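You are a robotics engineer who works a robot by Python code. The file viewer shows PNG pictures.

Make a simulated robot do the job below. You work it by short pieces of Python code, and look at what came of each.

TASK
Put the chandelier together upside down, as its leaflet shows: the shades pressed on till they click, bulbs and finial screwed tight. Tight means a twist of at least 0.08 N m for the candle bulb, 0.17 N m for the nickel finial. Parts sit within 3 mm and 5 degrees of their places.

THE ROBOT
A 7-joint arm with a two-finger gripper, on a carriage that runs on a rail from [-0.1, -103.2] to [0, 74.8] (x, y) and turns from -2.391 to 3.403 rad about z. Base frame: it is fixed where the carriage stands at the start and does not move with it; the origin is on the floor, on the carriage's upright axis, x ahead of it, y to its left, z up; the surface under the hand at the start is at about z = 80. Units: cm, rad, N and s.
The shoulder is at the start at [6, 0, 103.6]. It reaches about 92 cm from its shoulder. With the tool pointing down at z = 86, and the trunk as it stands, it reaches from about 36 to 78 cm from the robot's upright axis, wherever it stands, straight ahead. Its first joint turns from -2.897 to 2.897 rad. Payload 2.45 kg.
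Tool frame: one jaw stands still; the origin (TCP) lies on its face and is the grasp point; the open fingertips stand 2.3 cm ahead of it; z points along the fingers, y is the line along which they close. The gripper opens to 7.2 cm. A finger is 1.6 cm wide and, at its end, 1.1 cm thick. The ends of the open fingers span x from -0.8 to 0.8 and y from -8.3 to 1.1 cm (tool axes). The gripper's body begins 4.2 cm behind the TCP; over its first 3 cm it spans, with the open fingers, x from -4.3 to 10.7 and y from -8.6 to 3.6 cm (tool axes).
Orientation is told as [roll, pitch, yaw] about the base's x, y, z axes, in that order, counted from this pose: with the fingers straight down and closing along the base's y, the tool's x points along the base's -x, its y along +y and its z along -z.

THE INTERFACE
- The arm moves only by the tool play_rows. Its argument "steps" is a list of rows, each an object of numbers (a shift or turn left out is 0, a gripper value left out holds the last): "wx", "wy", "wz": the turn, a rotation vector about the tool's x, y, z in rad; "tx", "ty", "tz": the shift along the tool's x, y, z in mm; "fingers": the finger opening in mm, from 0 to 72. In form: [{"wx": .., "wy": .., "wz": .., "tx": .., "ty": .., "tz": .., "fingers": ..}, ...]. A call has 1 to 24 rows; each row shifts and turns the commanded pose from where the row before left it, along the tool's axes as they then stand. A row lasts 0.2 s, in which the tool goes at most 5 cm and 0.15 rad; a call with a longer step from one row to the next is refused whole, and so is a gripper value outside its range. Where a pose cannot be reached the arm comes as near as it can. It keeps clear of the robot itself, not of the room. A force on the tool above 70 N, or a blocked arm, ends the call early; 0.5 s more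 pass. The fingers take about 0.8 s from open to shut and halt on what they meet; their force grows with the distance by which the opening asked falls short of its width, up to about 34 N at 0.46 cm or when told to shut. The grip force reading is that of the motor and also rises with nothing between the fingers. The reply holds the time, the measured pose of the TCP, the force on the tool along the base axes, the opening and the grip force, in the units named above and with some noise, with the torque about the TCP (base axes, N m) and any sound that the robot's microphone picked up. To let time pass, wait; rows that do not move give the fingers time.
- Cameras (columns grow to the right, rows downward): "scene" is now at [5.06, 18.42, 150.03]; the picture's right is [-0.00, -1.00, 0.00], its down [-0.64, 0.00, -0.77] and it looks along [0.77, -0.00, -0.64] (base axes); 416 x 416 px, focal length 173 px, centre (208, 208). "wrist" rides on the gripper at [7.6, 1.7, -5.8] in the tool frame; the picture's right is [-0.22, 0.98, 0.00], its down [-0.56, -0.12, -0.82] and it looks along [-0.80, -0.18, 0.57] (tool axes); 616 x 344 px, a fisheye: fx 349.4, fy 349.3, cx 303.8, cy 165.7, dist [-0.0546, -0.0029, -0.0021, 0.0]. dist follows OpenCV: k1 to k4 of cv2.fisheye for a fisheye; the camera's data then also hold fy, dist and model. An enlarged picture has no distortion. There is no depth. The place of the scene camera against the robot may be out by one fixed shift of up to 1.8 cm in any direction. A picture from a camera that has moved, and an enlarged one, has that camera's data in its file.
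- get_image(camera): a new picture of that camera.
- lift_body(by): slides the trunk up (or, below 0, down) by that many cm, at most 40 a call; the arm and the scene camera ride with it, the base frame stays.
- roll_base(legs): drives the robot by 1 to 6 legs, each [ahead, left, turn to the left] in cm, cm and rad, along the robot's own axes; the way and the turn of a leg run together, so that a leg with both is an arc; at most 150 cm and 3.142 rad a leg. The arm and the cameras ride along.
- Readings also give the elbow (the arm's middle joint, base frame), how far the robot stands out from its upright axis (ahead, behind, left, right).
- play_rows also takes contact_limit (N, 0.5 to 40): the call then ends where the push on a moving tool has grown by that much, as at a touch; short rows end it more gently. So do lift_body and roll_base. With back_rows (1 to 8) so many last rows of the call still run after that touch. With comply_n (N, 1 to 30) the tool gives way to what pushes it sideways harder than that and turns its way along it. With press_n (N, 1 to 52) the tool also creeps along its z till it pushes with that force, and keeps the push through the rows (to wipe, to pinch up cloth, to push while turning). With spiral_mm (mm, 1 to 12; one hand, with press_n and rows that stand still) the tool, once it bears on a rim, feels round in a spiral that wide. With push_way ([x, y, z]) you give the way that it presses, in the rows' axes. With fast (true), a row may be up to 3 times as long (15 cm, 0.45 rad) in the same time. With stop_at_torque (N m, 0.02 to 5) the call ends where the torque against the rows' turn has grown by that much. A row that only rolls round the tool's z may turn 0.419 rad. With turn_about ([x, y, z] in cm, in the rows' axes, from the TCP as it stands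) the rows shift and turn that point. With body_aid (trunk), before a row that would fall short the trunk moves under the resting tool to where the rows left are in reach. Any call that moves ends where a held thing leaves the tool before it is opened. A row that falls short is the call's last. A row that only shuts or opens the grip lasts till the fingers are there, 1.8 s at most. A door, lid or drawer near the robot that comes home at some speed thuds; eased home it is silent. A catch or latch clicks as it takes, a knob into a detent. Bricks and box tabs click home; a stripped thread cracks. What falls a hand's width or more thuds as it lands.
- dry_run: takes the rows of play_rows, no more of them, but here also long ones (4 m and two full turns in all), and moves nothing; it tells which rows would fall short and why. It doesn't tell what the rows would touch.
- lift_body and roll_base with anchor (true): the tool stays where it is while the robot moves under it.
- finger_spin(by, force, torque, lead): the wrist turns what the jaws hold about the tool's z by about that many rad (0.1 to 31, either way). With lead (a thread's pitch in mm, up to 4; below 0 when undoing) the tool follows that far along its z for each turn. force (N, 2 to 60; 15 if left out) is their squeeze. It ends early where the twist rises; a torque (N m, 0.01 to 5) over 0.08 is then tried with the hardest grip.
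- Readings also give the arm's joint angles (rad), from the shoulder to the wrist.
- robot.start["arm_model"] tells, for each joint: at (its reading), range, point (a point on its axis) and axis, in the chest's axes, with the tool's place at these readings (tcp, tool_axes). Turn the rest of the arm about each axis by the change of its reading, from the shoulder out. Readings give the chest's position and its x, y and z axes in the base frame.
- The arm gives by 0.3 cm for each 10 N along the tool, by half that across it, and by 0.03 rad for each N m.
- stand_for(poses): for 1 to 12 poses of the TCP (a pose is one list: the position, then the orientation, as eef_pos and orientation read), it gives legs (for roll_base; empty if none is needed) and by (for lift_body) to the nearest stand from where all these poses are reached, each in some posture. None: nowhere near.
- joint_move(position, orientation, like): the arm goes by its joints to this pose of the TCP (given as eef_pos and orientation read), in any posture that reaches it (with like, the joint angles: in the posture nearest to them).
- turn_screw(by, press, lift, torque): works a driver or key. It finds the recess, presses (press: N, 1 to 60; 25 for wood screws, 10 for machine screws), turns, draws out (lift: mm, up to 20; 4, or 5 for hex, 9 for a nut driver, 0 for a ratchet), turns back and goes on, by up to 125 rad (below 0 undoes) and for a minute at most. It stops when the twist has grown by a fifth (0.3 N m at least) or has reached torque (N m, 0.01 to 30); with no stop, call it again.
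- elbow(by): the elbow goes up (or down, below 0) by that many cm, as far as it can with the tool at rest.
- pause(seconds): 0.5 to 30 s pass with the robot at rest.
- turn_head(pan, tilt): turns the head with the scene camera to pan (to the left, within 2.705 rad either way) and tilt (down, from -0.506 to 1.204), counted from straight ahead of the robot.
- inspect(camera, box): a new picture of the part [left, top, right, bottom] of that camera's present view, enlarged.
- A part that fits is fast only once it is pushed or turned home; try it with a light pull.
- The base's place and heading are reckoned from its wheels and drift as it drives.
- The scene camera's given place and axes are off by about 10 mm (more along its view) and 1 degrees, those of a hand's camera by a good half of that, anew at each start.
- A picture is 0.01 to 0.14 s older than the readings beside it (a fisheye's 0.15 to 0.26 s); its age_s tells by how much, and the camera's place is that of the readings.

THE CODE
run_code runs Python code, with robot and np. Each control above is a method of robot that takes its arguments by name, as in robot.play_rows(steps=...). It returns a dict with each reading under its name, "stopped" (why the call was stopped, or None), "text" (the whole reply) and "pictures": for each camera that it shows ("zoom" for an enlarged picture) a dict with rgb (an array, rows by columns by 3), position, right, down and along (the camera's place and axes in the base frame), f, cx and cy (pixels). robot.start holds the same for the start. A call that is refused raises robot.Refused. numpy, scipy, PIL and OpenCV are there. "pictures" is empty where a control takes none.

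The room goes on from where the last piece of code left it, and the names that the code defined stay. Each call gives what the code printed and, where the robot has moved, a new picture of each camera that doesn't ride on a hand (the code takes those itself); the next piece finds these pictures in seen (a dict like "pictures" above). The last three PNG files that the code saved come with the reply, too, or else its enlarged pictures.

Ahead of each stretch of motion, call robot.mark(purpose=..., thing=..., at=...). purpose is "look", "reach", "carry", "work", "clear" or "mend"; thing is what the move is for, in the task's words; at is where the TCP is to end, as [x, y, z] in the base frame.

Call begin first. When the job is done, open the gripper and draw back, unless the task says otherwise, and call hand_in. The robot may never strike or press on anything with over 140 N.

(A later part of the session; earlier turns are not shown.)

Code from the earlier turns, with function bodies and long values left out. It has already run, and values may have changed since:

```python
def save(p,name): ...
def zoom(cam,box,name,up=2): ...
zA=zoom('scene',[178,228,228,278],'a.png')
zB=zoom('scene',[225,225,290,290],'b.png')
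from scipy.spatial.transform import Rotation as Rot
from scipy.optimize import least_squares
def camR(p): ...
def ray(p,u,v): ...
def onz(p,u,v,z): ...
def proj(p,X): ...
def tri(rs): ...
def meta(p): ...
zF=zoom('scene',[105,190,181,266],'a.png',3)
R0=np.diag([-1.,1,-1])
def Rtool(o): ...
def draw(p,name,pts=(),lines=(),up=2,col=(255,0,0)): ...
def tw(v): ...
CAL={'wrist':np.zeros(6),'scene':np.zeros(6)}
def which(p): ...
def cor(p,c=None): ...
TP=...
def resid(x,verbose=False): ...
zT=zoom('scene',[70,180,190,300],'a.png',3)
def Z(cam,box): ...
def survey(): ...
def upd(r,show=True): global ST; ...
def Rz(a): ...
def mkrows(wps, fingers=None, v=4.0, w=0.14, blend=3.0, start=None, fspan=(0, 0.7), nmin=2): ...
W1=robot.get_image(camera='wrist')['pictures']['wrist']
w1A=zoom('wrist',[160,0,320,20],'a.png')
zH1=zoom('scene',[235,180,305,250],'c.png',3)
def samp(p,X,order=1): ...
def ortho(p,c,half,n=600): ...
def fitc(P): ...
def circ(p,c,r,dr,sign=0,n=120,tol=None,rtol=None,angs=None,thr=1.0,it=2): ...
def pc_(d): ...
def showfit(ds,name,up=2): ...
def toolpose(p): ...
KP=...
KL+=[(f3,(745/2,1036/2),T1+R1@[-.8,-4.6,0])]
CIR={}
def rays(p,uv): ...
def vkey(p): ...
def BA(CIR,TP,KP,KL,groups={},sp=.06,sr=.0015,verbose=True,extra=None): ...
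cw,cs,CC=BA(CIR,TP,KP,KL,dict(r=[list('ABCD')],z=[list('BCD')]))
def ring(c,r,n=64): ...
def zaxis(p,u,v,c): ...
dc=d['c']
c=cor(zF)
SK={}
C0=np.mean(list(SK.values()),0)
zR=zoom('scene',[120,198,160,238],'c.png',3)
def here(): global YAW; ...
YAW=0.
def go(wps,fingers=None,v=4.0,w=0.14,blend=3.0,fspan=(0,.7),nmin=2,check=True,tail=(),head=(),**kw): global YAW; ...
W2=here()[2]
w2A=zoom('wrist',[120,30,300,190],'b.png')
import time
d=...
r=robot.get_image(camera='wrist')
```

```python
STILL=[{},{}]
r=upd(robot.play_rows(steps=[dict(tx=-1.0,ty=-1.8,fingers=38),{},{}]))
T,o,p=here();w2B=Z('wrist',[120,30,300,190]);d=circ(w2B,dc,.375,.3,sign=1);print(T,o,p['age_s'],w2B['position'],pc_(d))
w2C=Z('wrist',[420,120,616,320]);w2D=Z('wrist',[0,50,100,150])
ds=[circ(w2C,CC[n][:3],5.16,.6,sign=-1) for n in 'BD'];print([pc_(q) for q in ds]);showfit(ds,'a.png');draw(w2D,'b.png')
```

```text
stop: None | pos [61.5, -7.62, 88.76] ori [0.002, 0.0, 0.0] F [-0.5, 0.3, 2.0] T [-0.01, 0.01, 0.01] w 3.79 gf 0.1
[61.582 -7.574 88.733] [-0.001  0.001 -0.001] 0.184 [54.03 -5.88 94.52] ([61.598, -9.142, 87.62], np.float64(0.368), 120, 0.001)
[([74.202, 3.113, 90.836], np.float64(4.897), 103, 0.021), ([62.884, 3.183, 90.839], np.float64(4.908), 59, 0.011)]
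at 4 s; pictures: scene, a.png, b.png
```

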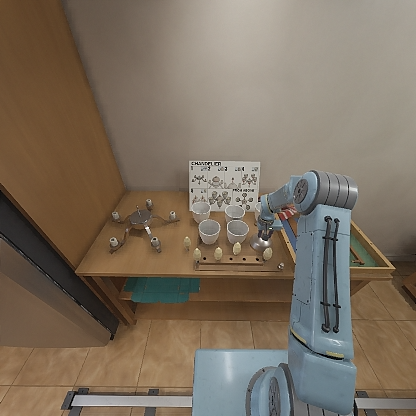

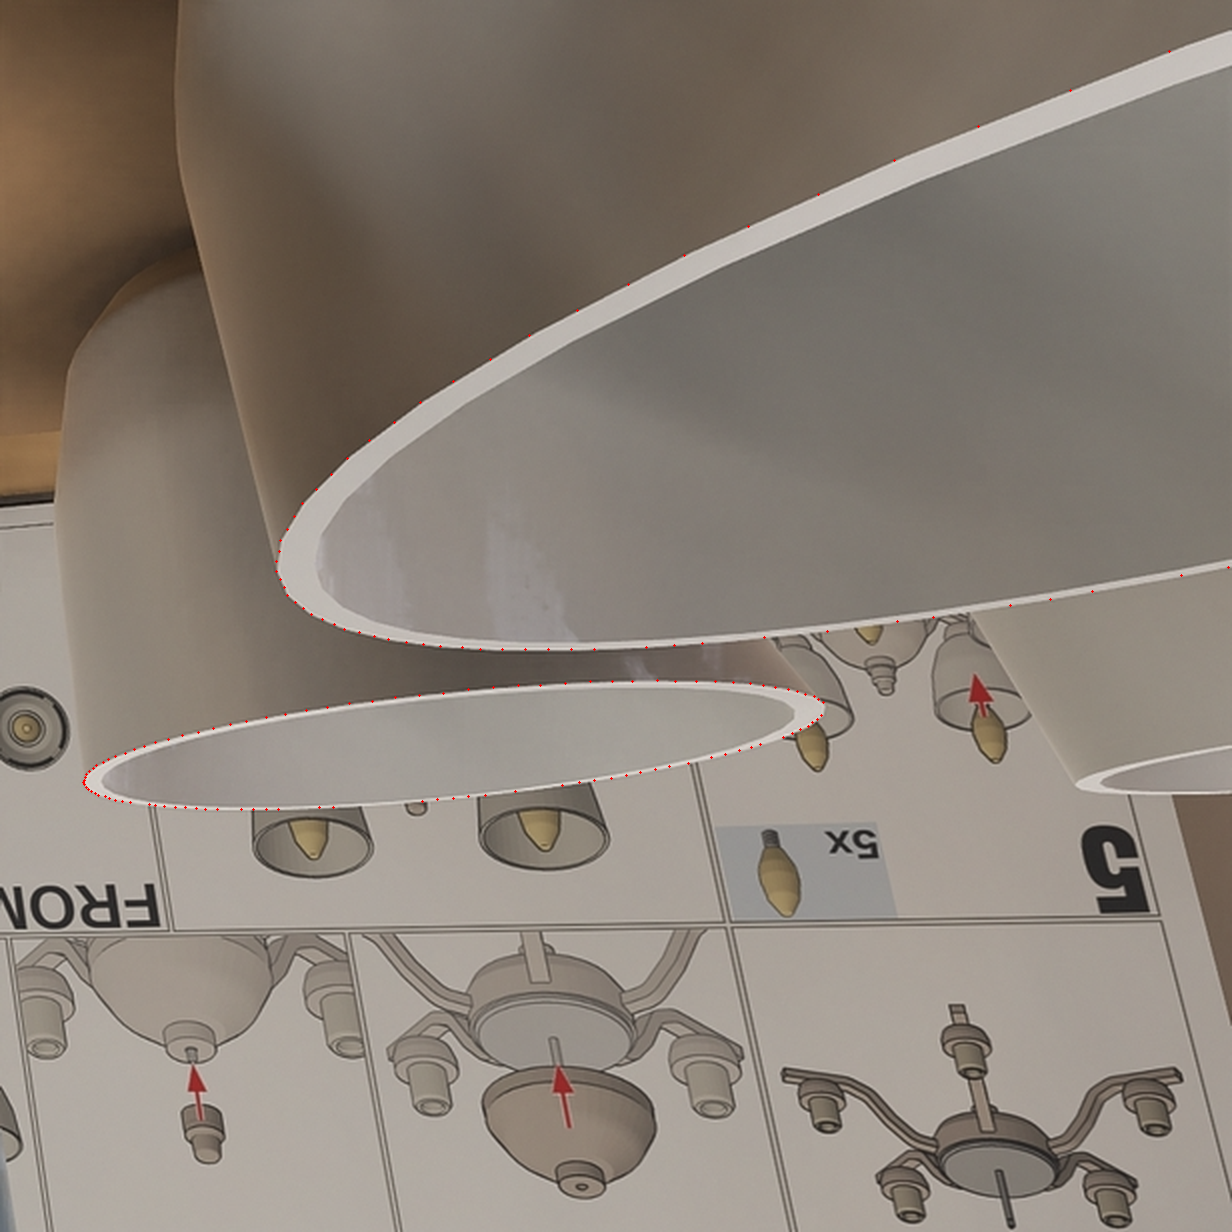

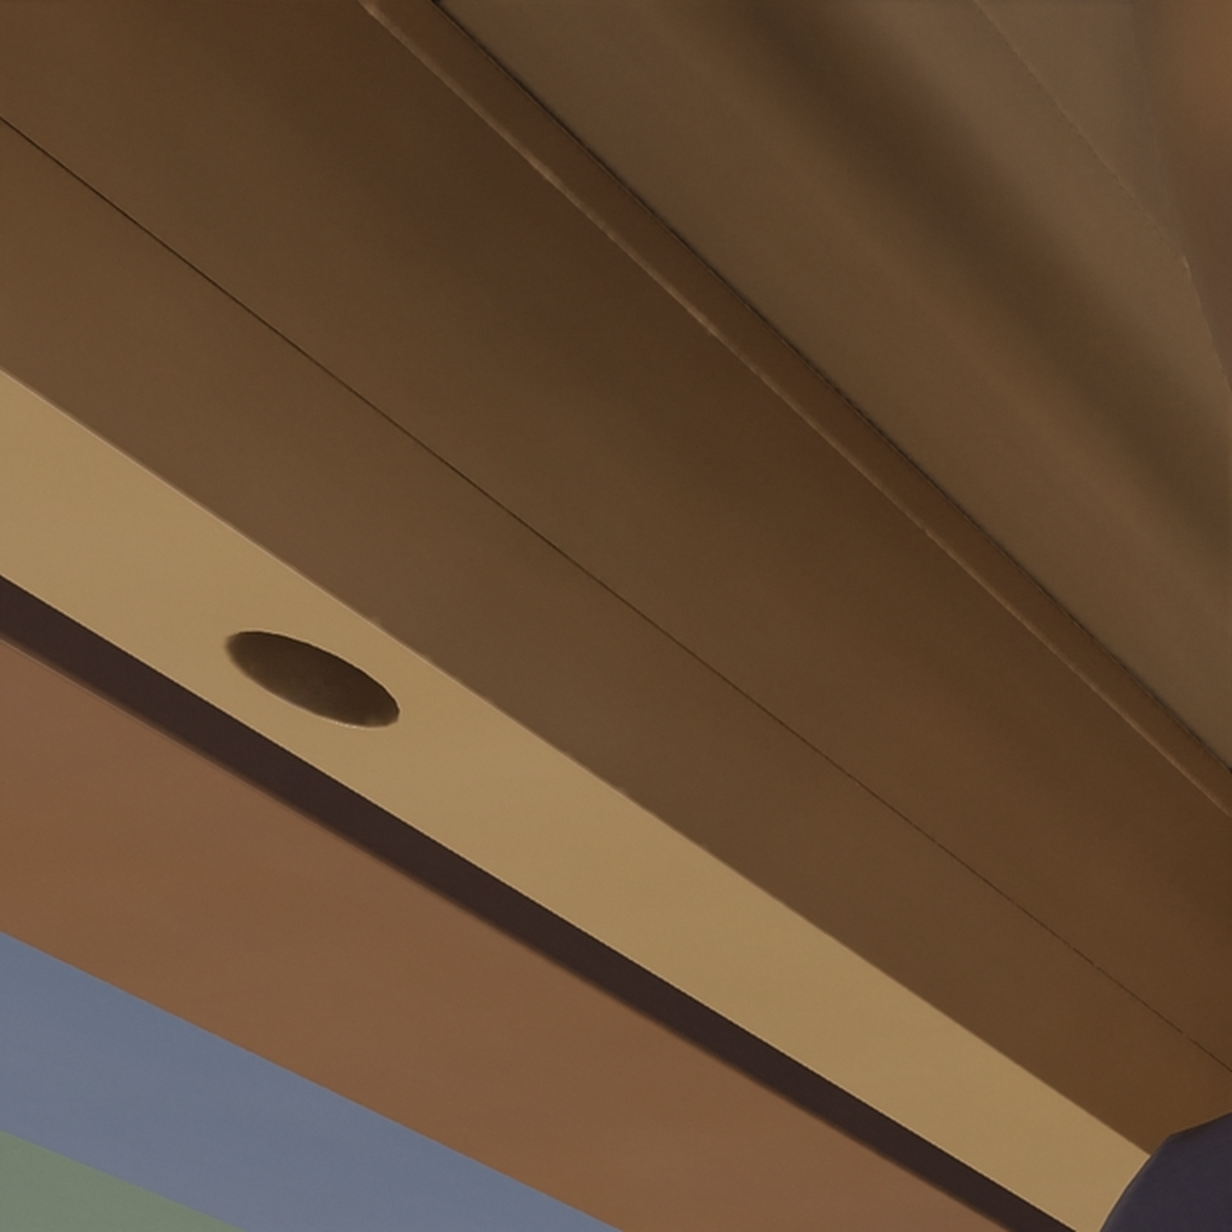

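```python
CIR['hole'].append(d);CIR['B'].append(ds[0]);CIR['D'].append(ds[1]);TP['hole'].append((w2D,315/2,681/2))
import inspect as _i
SPV={vkey(W1):.25}
def BA(CIR,TP,KP,KL,groups={},sp=.06,sr=.001,verbose=True):
    vs=sorted({vkey(d['p']) for n in CIR for d in CIR[n] if which(d['p'])=='wrist'}|{vkey(o[0]) for n in TP for o in TP[n] if which(o[0])=='wrist'})
    names=list(CIR);x0=np.r_[CAL['wrist'],CAL['scene'],np.zeros(6*len(vs)),np.concatenate([np.r_[CIR[n][0]['c'],CIR[n][0]['r']] for n in names])];o=12+6*len(vs)
    def cam(p,x,noise=True):
        if which(p)=='scene': return cor(p,x[6:12])
        i=vs.index(vkey(p)) if vkey(p) in vs else None
        return cor(p,x[:6]+(x[12+6*i:18+6*i] if noise and i is not None else 0))
    def res(x,vb=False):
        r=[]
        for p,uv,X,s in KP:
            oo,d=ray(cam(p,x,False),*uv);e=np.cross(X-oo,d);r+=list(e/s)
            if vb: print('kp',which(p),np.linalg.norm(e).round(3),end='; ')
        for p,uv,X in KL:
            oo,d=ray(cam(p,x,False),*uv);n=np.cross(d,[0,0,1.]);e=(X-oo)@n/np.linalg.norm(n);r.append(e/.05)
        for k,obs in TP.items():
            rs=[ray(cam(p,x),u,v) for p,u,v in obs];X,e=tri(rs)
            for oo,d in rs: r+=list(np.cross(X-oo,d)/.04)
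            if vb: print(k,X,np.round(e,3))
        for j,n in enumerate(names):
            c=x[o+4*j:o+4*j+4];es=[]
            for d in CIR[n]:
                pc=cam(d['p'],x);oo,D=rays(pc,d['uv']);P=oo+D*((c[2]-oo[2])/D[:,2])[:,None];e=np.linalg.norm(P[:,:2]-c[:2],axis=1)-c[3]
                sc=which(d['p'])=='scene';es.append((round(e.mean(),3),round(e.std(),3)))
                m=e.mean();r+=list((e-m)/(.06 if sc else .03));r.append(m/(.03 if sc else .004+.001*c[3]))
            if vb: print(n,c,[(float(a),float(b)) for a,b in es])
        for g in groups.get('r',[]):
            for n in g[1:]: r.append((x[o+4*names.index(n)+3]-x[o+4*names.index(g[0])+3])/.003)
        for g in groups.get('z',[]):
            for n in g[1:]: r.append((x[o+4*names.index(n)+2]-x[o+4*names.index(g[0])+2])/.01)
        r+=list(x[:3]/.7)+list(x[3:6]/.01)+list(x[6:9]/1.4)+list(x[9:12]/.017)
        for i in range(len(vs)):
            r+=list(x[12+6*i:15+6*i]/SPV.get(vs[i],sp))+list(x[15+6*i:18+6*i]/sr)
            if vb: print('view',np.array(vs[i]),x[12+6*i:18+6*i])
        return np.array(r)
    s=least_squares(res,x0,x_scale='jac');sd=np.sqrt(np.diag(np.linalg.pinv(s.jac.T@s.jac)))
    if verbose: res(s.x,True);print('wrist',s.x[:6].round(4).tolist(),sd[:6],'\nscene',s.x[6:12],sd[6:12],'cost',s.cost)
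    return s.x[:6],s.x[6:12],{n:s.x[o+4*j:o+4*j+4] for j,n in enumerate(names)}
cw,cs,CC=BA(CIR,TP,KP,KL,dict(r=[list('ABCD')],z=[list('ABCD')]))
CAL['wrist'],CAL['scene']=cw,cs
r=upd(robot.play_rows(steps=[dict(fingers=0),{}]))
T,o,p=here();w3=Z('wrist',[120,30,300,190]);d=circ(w3,CC['hole'][:3],.375,.3,sign=1);print(T,o,pc_(d));showfit([d],'a.png')
```

```text
kp wrist 0.061; kp wrist 0.097; kp wrist 0.06; kp scene 0.357; kp scene 0.551; kp scene 0.627; kp wrist 0.138; kp wrist 0.109; kp scene 0.208; kp scene 0.228; dome [59.866 -8.182 90.414] [0.031 0.038 0.027]
bulb [53.209  3.922 92.952] [0.012 0.012]
sR [73.829 33.192 89.426] [0.069 0.069]
sF [83.454 47.542 89.457] [0.054 0.054]
corner [100.647  66.983  83.608] [0.041 0.041]
bulbL [56.18  24.073 92.173] [0.06 0.06]
hole [ 60.687 -14.757  92.643] [1.031 1.765 1.724 3.845]
A [73.98  19.037 93.06   4.613] [(-0.015, 0.018), (-0.005, 0.012)]
B [71.935  3.079 93.063  4.608] [(-0.017, 0.028), (-0.011, 0.011), (0.015, 0.019), (0.01, 0.02), (-0.056, 0.023)]
C [61.317 14.999 93.068  4.612] [(-0.012, 0.016), (-0.006, 0.008)]
D [61.338  3.046 93.045  4.62 ] [(-0.024, 0.015), (-0.018, 0.01), (-0.015, 0.035), (0.091, 0.072)]
hole [59.566 -8.001 91.063  0.306] [(0.017, 0.017), (0.006, 0.01), (-0.023, 0.012)]
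view [ 41.53   1.02 121.73] [-0.347 -0.674  1.385  0.    -0.006  0.003]
view [ 53.83  -5.32 104.29] [ 0.227 -0.003 -1.032 -0.001 -0.007  0.008]
view [54.03 -5.88 94.52] [ 0.033  1.184 -1.418 -0.001  0.013 -0.012]
wrist [0.8756, 0.1403, 0.8798, 0.0013, 0.0197, -0.0068] [0.041 0.026 0.083 0.001 0.003 0.002] 
scene [ 2.531 -0.834  6.808 -0.009 -0.002 -0.021] [0.163 0.08  0.185 0.001 0.003 0.002] cost 8542.157691672403
stop: None | pos [61.5, -7.63, 88.76] ori [0.002, 0.0, 0.0] F [0.6, 0.3, 0.0] T [0.03, -0.03, -0.02] w 3.01 gf 33.8
[61.581 -7.597 88.732] [-0.001  0.001 -0.002] ([59.574, -8.105, 91.063], np.float64(0.49), 24, 0.007)
at 5 s; pictures: scene, a.png
```

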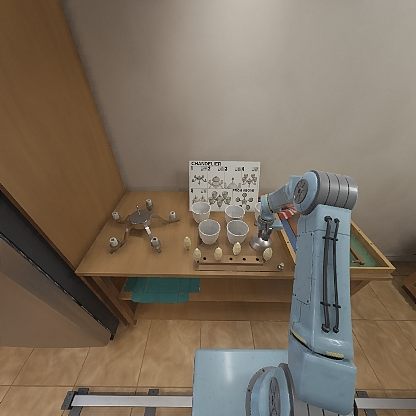

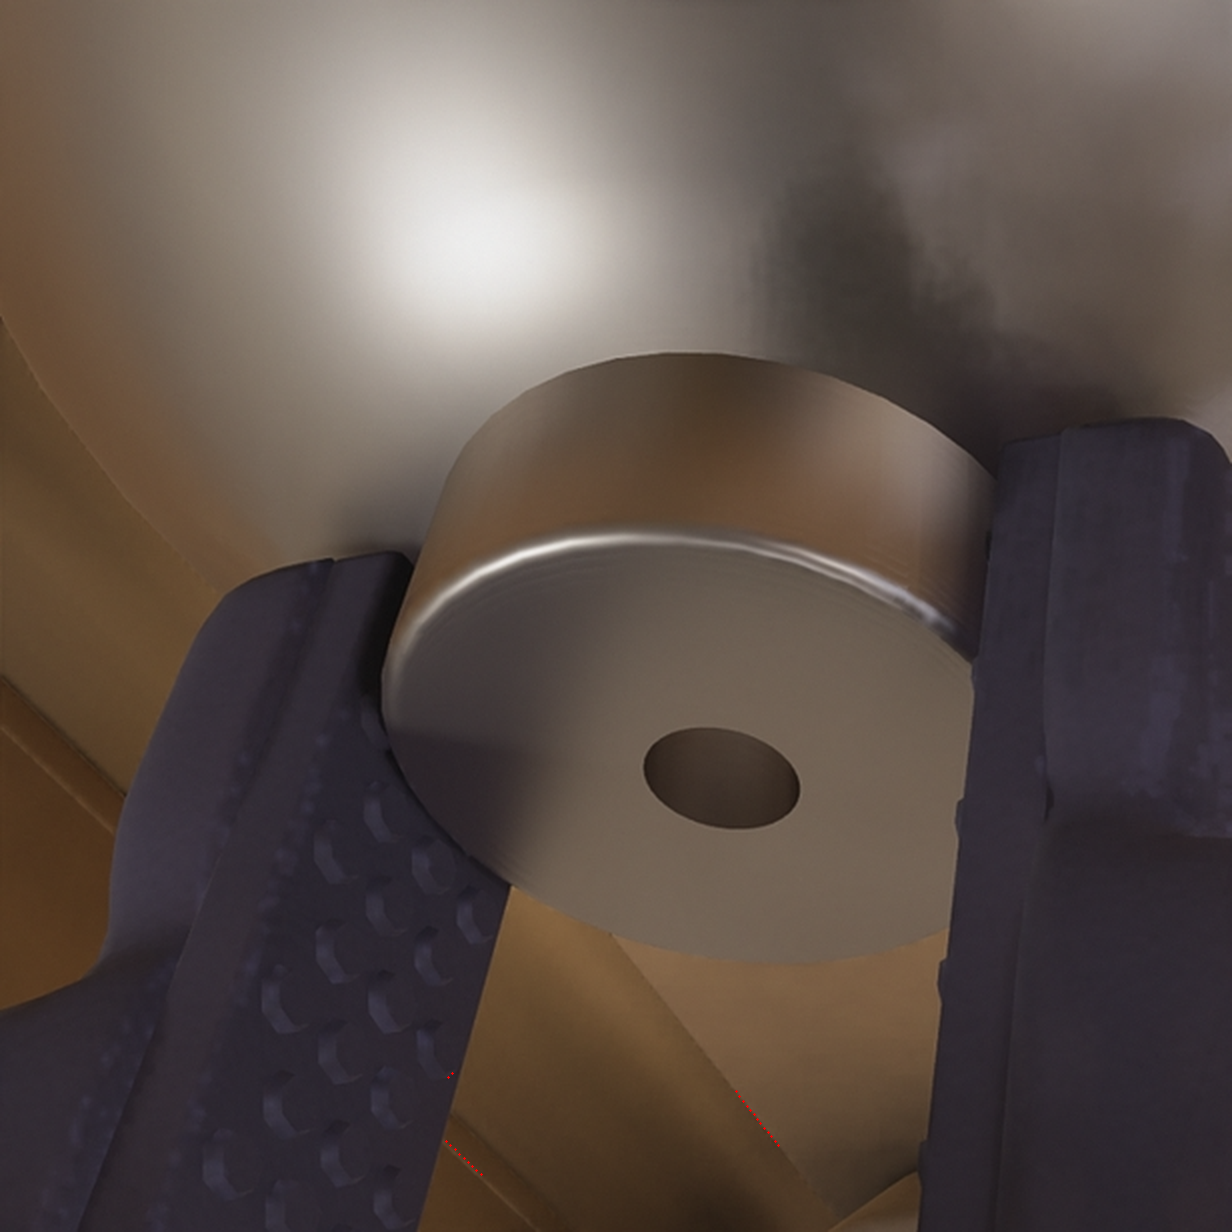

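```python
TP['hole'].pop();TP['hole2']=[(zH1,945/3,1113/3),(w2D,315/2,681/2)]
cw,cs,CC=BA(CIR,TP,KP,KL,dict(r=[list('ABCD')],z=[list('ABCD')]))
CAL['wrist'],CAL['scene']=cw,cs
d=circ(w3,CC['hole'][:3],.375,.3,sign=1);print(T,o,pc_(d))
def scale_to(d,r):
    o=cor(d['p'])['position'];return o+(d['c']-o)*r/d['r']
def intool(p,X):
    T,R=toolpose(p);return R.T@(np.array(X)-T)
print('hole in tool',intool(w3,scale_to(d,CC['hole'][3])))
c=cor(zF);SK={}
for n,uv in dict(F=(714,170),R=(1106,376),NR=(815,805),NL=(126,814),L=(159,381)).items(): SK[n]=onz(c,uv[0]/3,uv[1]/3,86.6)
C0=np.mean(list(SK.values()),0);print('centre',C0,'rod top',zaxis(zF,523/3,260/3,C0),'rod base',zaxis(zF,578/3,432/3,C0))
h=CC['hole'][:3]
draw(cor(zB),'a.png',lines=[ring([h[0],h[1],80.6],6.0),ring([h[0],h[1],81.6],6.0)],up=3)
draw(cor(zR),'b.png',lines=[ring([C0[0],C0[1],88.9],5.4),ring([C0[0],C0[1],88.1],6.0)],up=3)
```

```text
kp wrist 0.055; kp wrist 0.06; kp wrist 0.06; kp scene 0.044; kp scene 0.072; kp scene 0.101; kp wrist 0.043; kp wrist 0.057; kp scene 0.133; kp scene 0.127; dome [61.575 -9.078 87.651] [0.018 0.012 0.008]
bulb [54.022  4.687 90.595] [0.018 0.018]
sR [77.387 37.505 86.563] [0.064 0.064]
sF [88.268 53.567 86.571] [0.038 0.038]
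corner [107.617  75.199  79.985] [0.016 0.016]
bulbL [57.484 27.389 89.645] [0.06 0.06]
hole [ 68.792 -21.208  84.564] [0.038 0.015 0.034]
hole2 [ 59.951 -21.323  84.377] [0.005 0.005]
A [77.488 21.581 90.707  5.183] [(-0.001, 0.017), (0.002, 0.012)]
B [75.168  3.621 90.699  5.183] [(0.004, 0.016), (0.006, 0.011), (0.006, 0.013), (-0.001, 0.01), (-0.011, 0.02)]
C [63.215 17.12  90.708  5.183] [(0.004, 0.012), (0.004, 0.008)]
D [63.184  3.65  90.713  5.182] [(0.008, 0.011), (0.006, 0.008), (0.003, 0.007), (-0.017, 0.012)]
hole [61.607 -9.109 87.593  0.373] [(0.001, 0.002), (0.001, 0.002), (-0.003, 0.002)]
view [ 41.53   1.02 121.73] [ 0.005 -0.028  0.044 -0.    -0.001 -0.001]
view [ 53.83  -5.32 104.29] [ 0.08  -0.003  0.072  0.001  0.     0.   ]
view [54.03 -5.88 94.52] [ 0.044 -0.015 -0.037 -0.     0.001  0.   ]
wrist [0.9709, 0.0618, 1.0887, 0.0014, 0.008, -0.0024] [0.042 0.026 0.083 0.001 0.003 0.002] 
scene [-0.396 -1.265  0.504 -0.008  0.007 -0.021] [0.181 0.085 0.195 0.001 0.003 0.002] cost 110.08629591013376
[61.581 -7.597 88.732] [-0.001  0.001 -0.002] ([61.606, -9.156, 87.593], np.float64(0.37), 120, 0.001)
hole in tool [-0.086 -1.592  1.195]
centre [71.808 52.967 86.6  ] rod top [71.793 52.997 95.931] rod base [71.798 52.986 88.893]
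at 5 s; pictures: a.png, b.png
```

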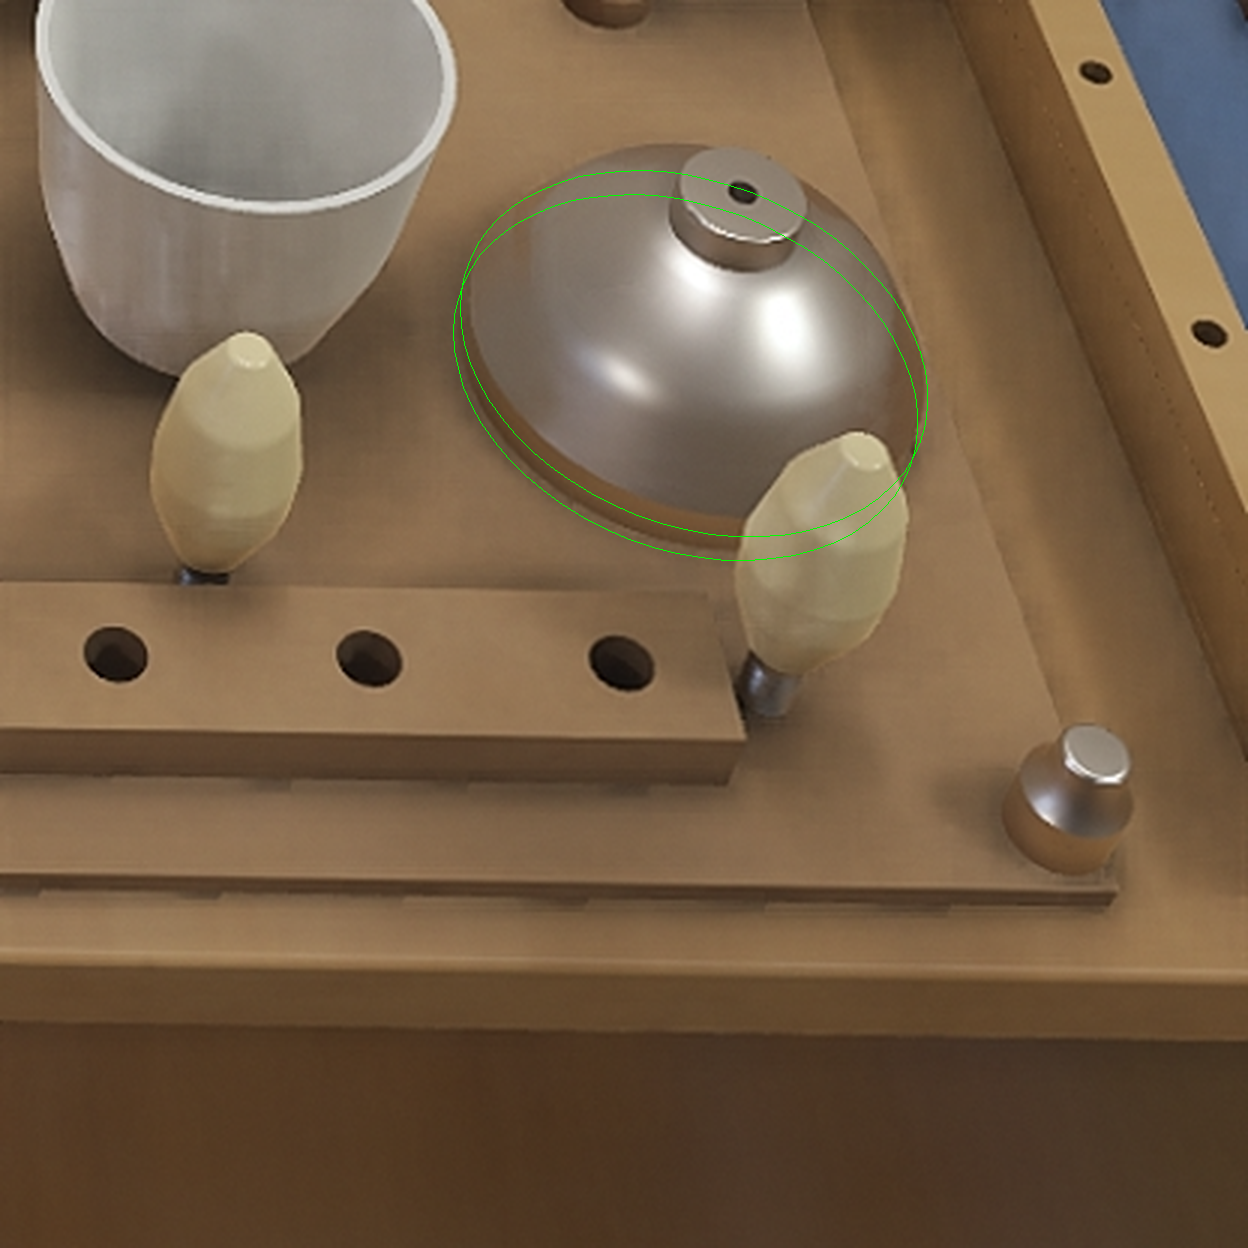

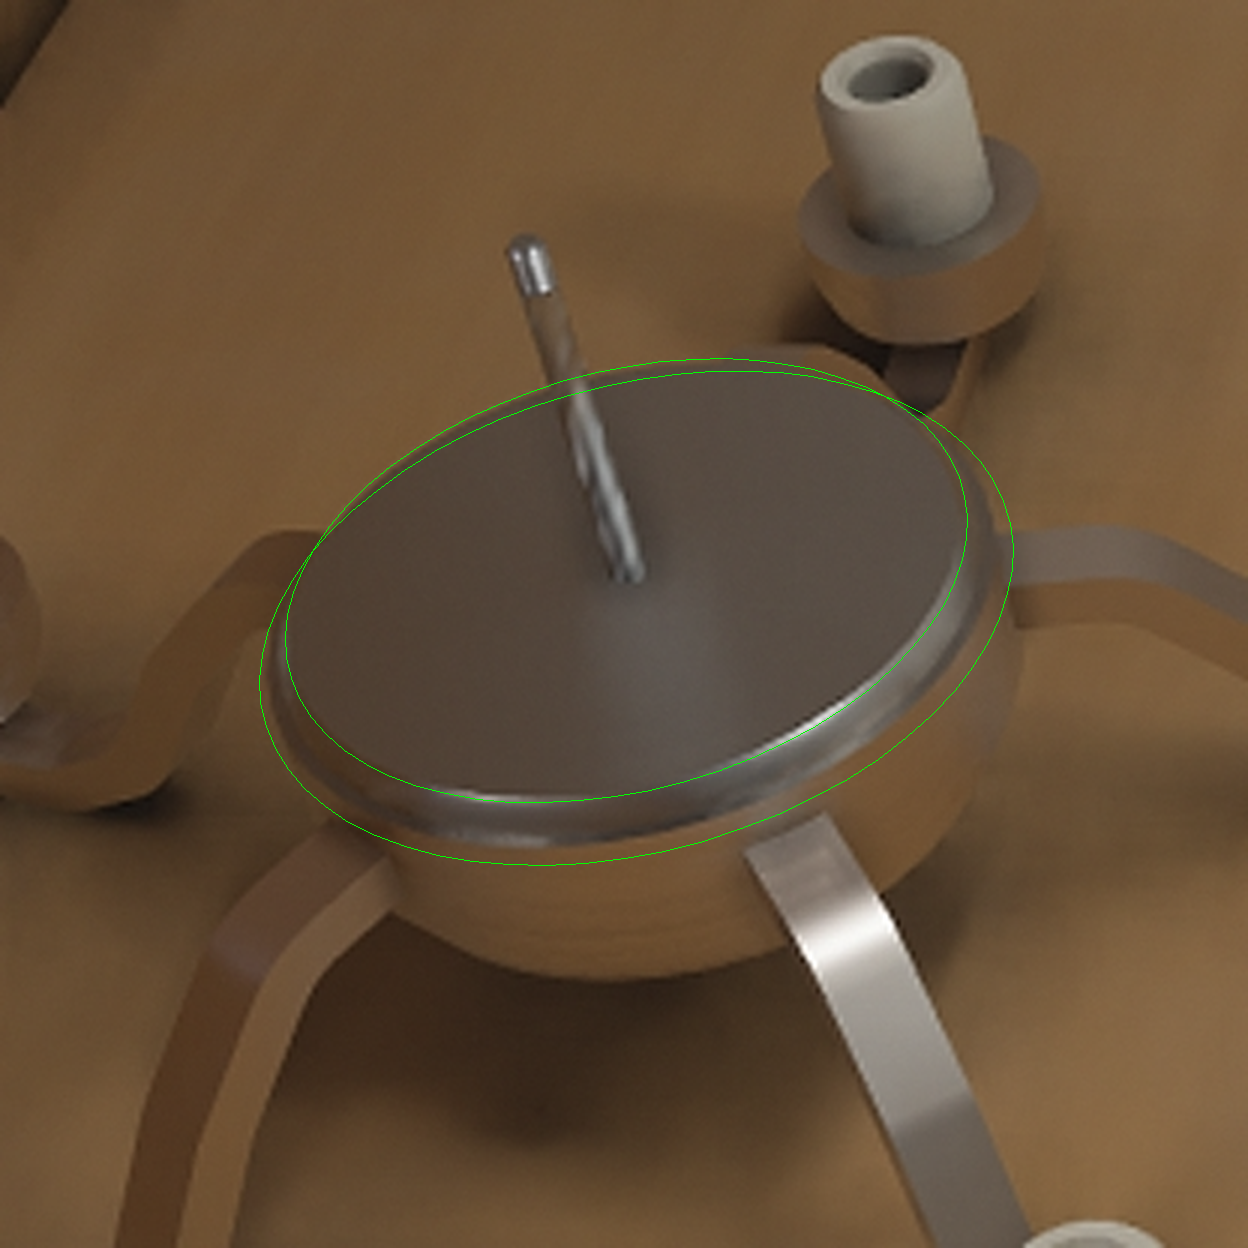

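```python
robot.mark(purpose='carry',thing='dome cover',at=[71.8,54.55,96.3])
r=go([([61.58,-7.6,97],0),([64,-7,105.6],0)],v=3.5,blend=3)
r=upd(robot.roll_base(legs=[[0,48,0]]));print(r['text'])
T,o,p=here();print(T,o);draw(p,'a.png')
w4=Z('wrist',[120,30,300,190]);d=circ(w4,T+R0@[-.086,-1.59,1.195],.375,.3,sign=1);print(pc_(d),intool(w4,scale_to(d,CC['hole'][3])))
```

```text
stop: stopped in row 5: the held thing left the tool; the commanded pose is now the measured one | pos [62.61, -7.17, 100.95] ori [0.0, 0.002, 0.0] F [0.2, -0.2, -0.2] T [0.04, -0.01, -0.02] w 0.01 gf 27.4
   at [ 62.688  -7.29  100.975] [ 0.     0.001 -0.   ] q [0.225, 0.66, 0.159, 1.489, -0.436, 1.178, -0.36]
stop: None | pos [62.53, 38.78, 100.99] ori [0.0, 0.001, -0.012] F [0.0, -0.1, -0.1] T [-0.01, 0.02, 0.02] w 0.01 gf 26.8
time_s: 9.8
eef_pos: [62.53, 38.78, 100.99]
orientation: [0.0, 0.001, -0.012]
ft_force: [0.0, -0.1, -0.1]
ft_torque: [-0.01, 0.02, 0.02]
grip_width: 0.01
finger_force: 26.8
joint angles: [0.225, 0.66, 0.159, 1.489, -0.436, 1.176, -0.361]
elbow: [32.99, 40.56, 133.23]
trunk travel left (down, up): [-51.9, 7.1]
robot x, y, heading: [0.1, 46.48, -0.01]
stands out: [68.3, 22.8, 49.2, 171.0]
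chest position: [-0.06, 46.77, 103.48]
chest axes: [[0.9999, -0.0117, -0.0001], [0.0117, 0.9999, -0.0001], [0.0001, 0.0001, 1.0]]
head pan, tilt: [-0.003, 0.693]
[ 62.605  38.66  100.979] [-0.001  0.    -0.014]
Traceback (most recent call last):
  File "code20", line 6, in <module>
    w4=Z('wrist',[120,30,300,190]);d=circ(w4,T+R0@[-.086,-1.59,1.195],.375,.3,sign=1);print(pc_(d),intool(w4,scale_to(d,CC['hole'][3])))
                                                                                                             ~~~~~~~~^^^^^^^^^^^^^^^^^
  File "code19", line 7, in scale_to
    o=cor(d['p'])['position'];return o+(d['c']-o)*r/d['r']
          ~^^^^^
TypeError: 'NoneType' object is not subscriptable
at 10 s; pictures: scene, a.png
```

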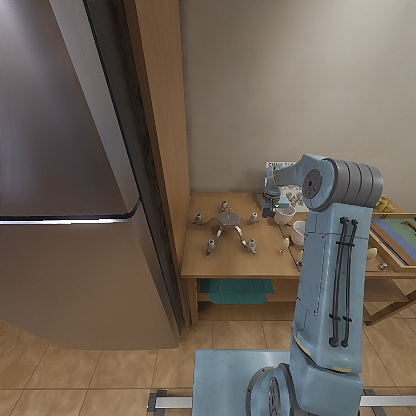

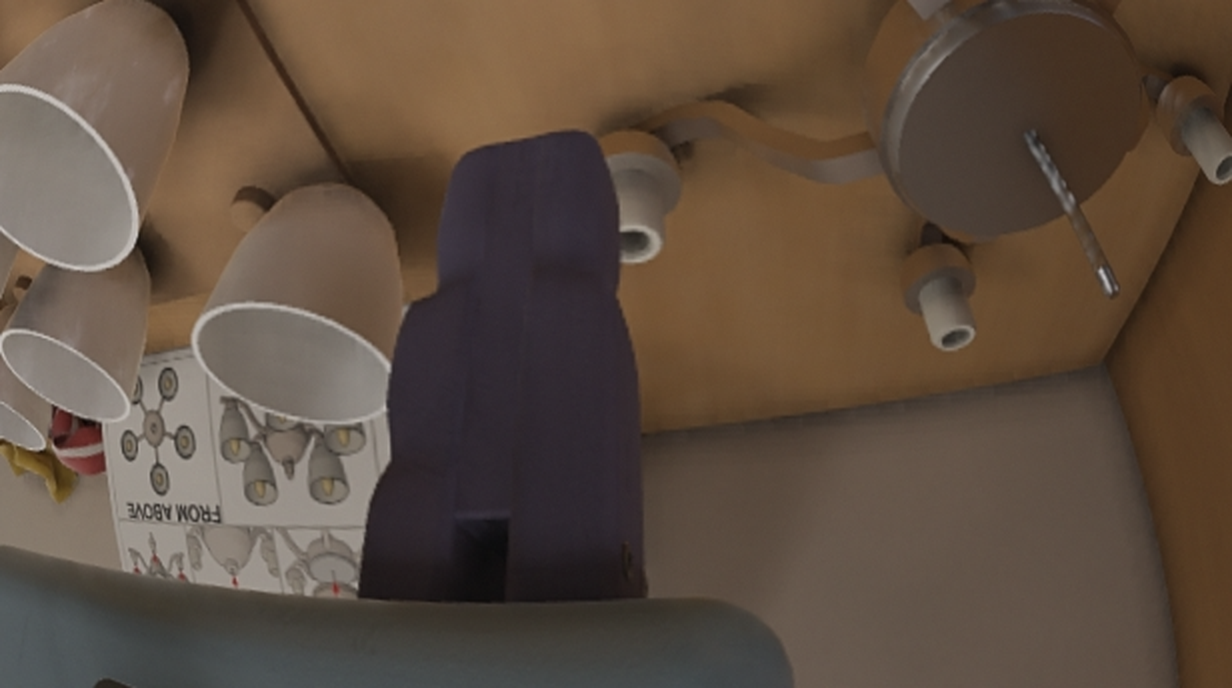

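```python
z5=zoom('scene',[260,180,400,290],'a.png',3)
w5L=zoom('wrist',[0,0,60,260],'b.png')
w5R=zoom('wrist',[430,0,616,190],'c.png')
w5rod=Z('wrist',[490,55,590,155]);w5F=Z('wrist',[430,110,530,210]);w5Rs=Z('wrist',[280,60,380,160]);w5Ls=Z('wrist',[540,20,616,110])
z5F=Z('scene',[190,193,262,265]);z5S=Z('scene',[258,180,328,260]);w5S=Z('wrist',[90,110,220,240])
```

```text
at 10 s; pictures: a.png, b.png, c.png
```

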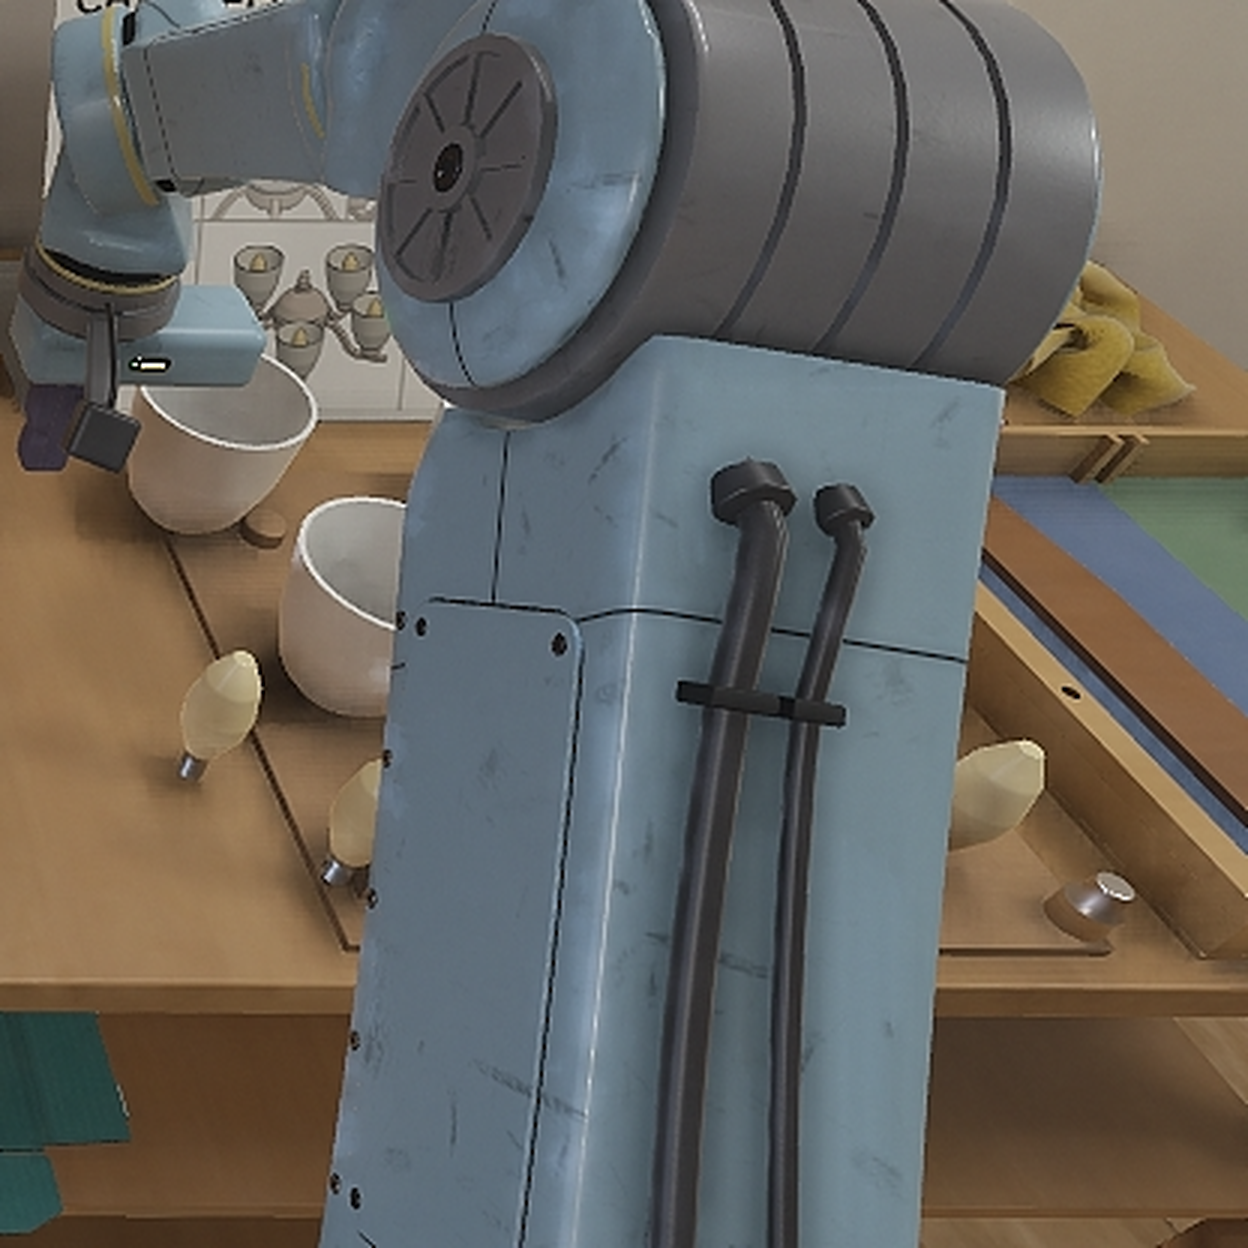

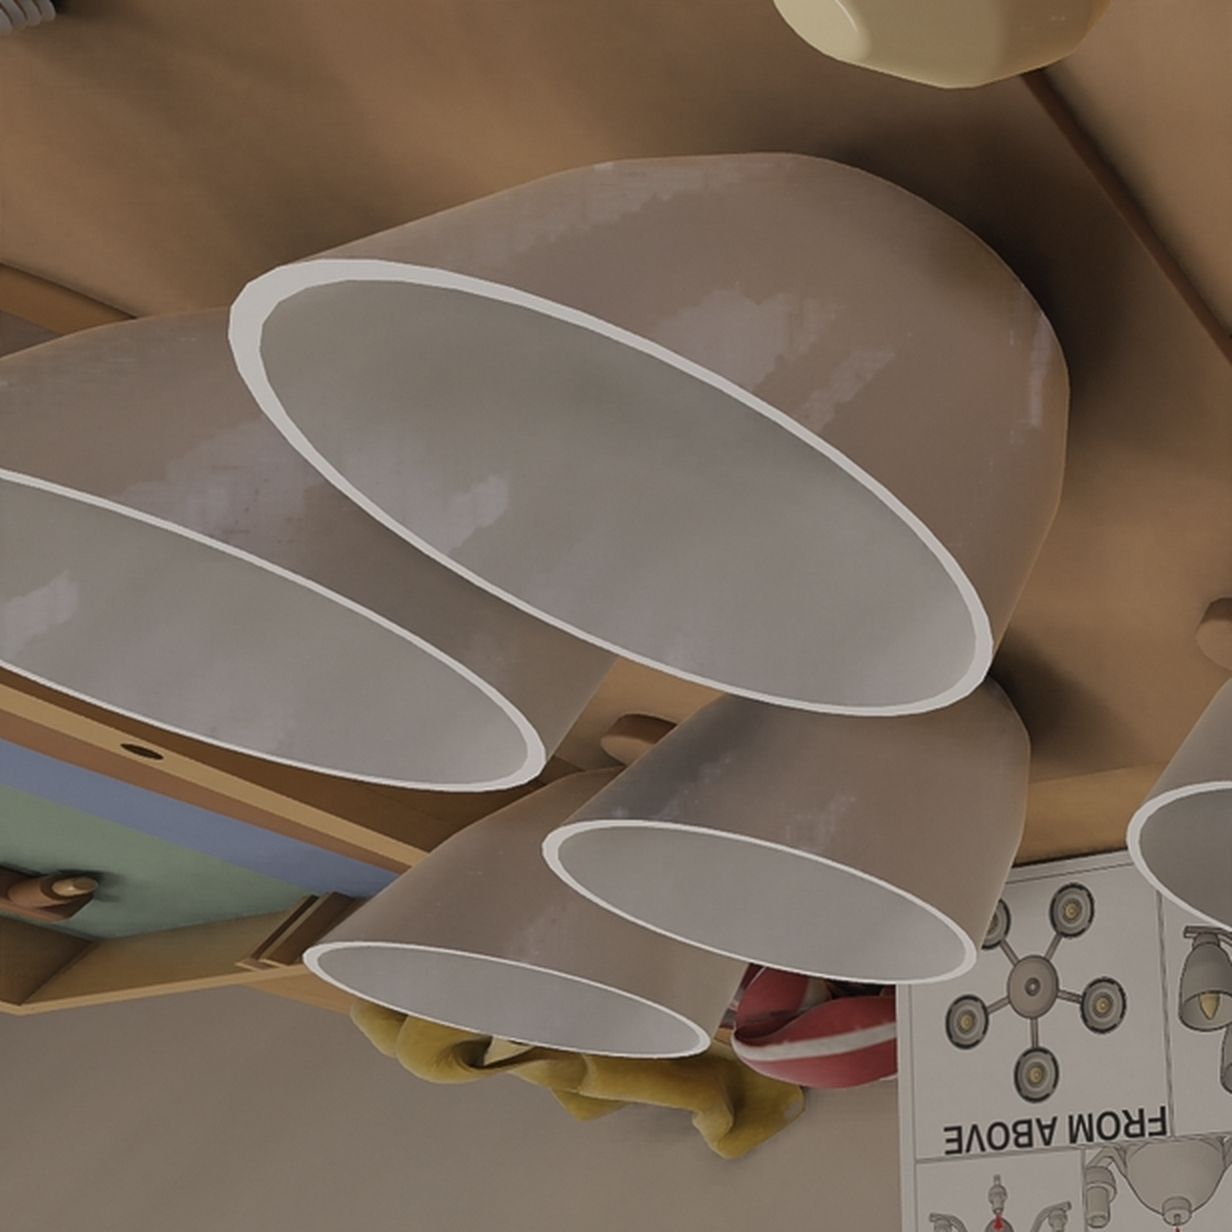

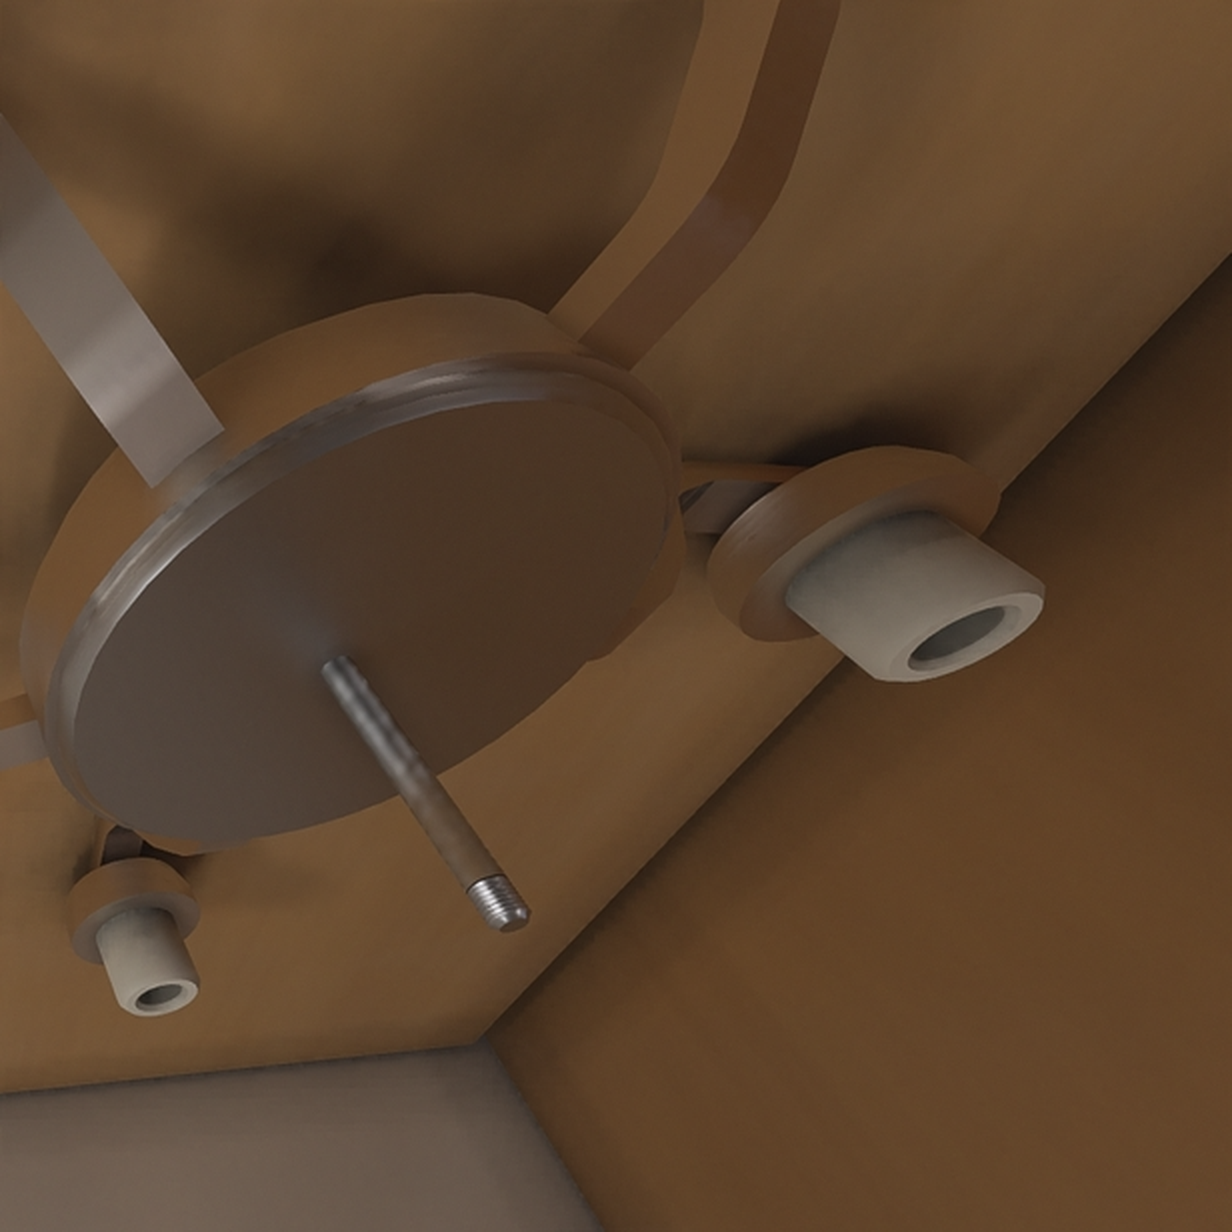

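```python
draw(w5rod,'a.png');draw(w5F,'b.png');draw(z5F,'c.png',up=3)
```

```text
at 10 s; pictures: a.png, b.png, c.png
```

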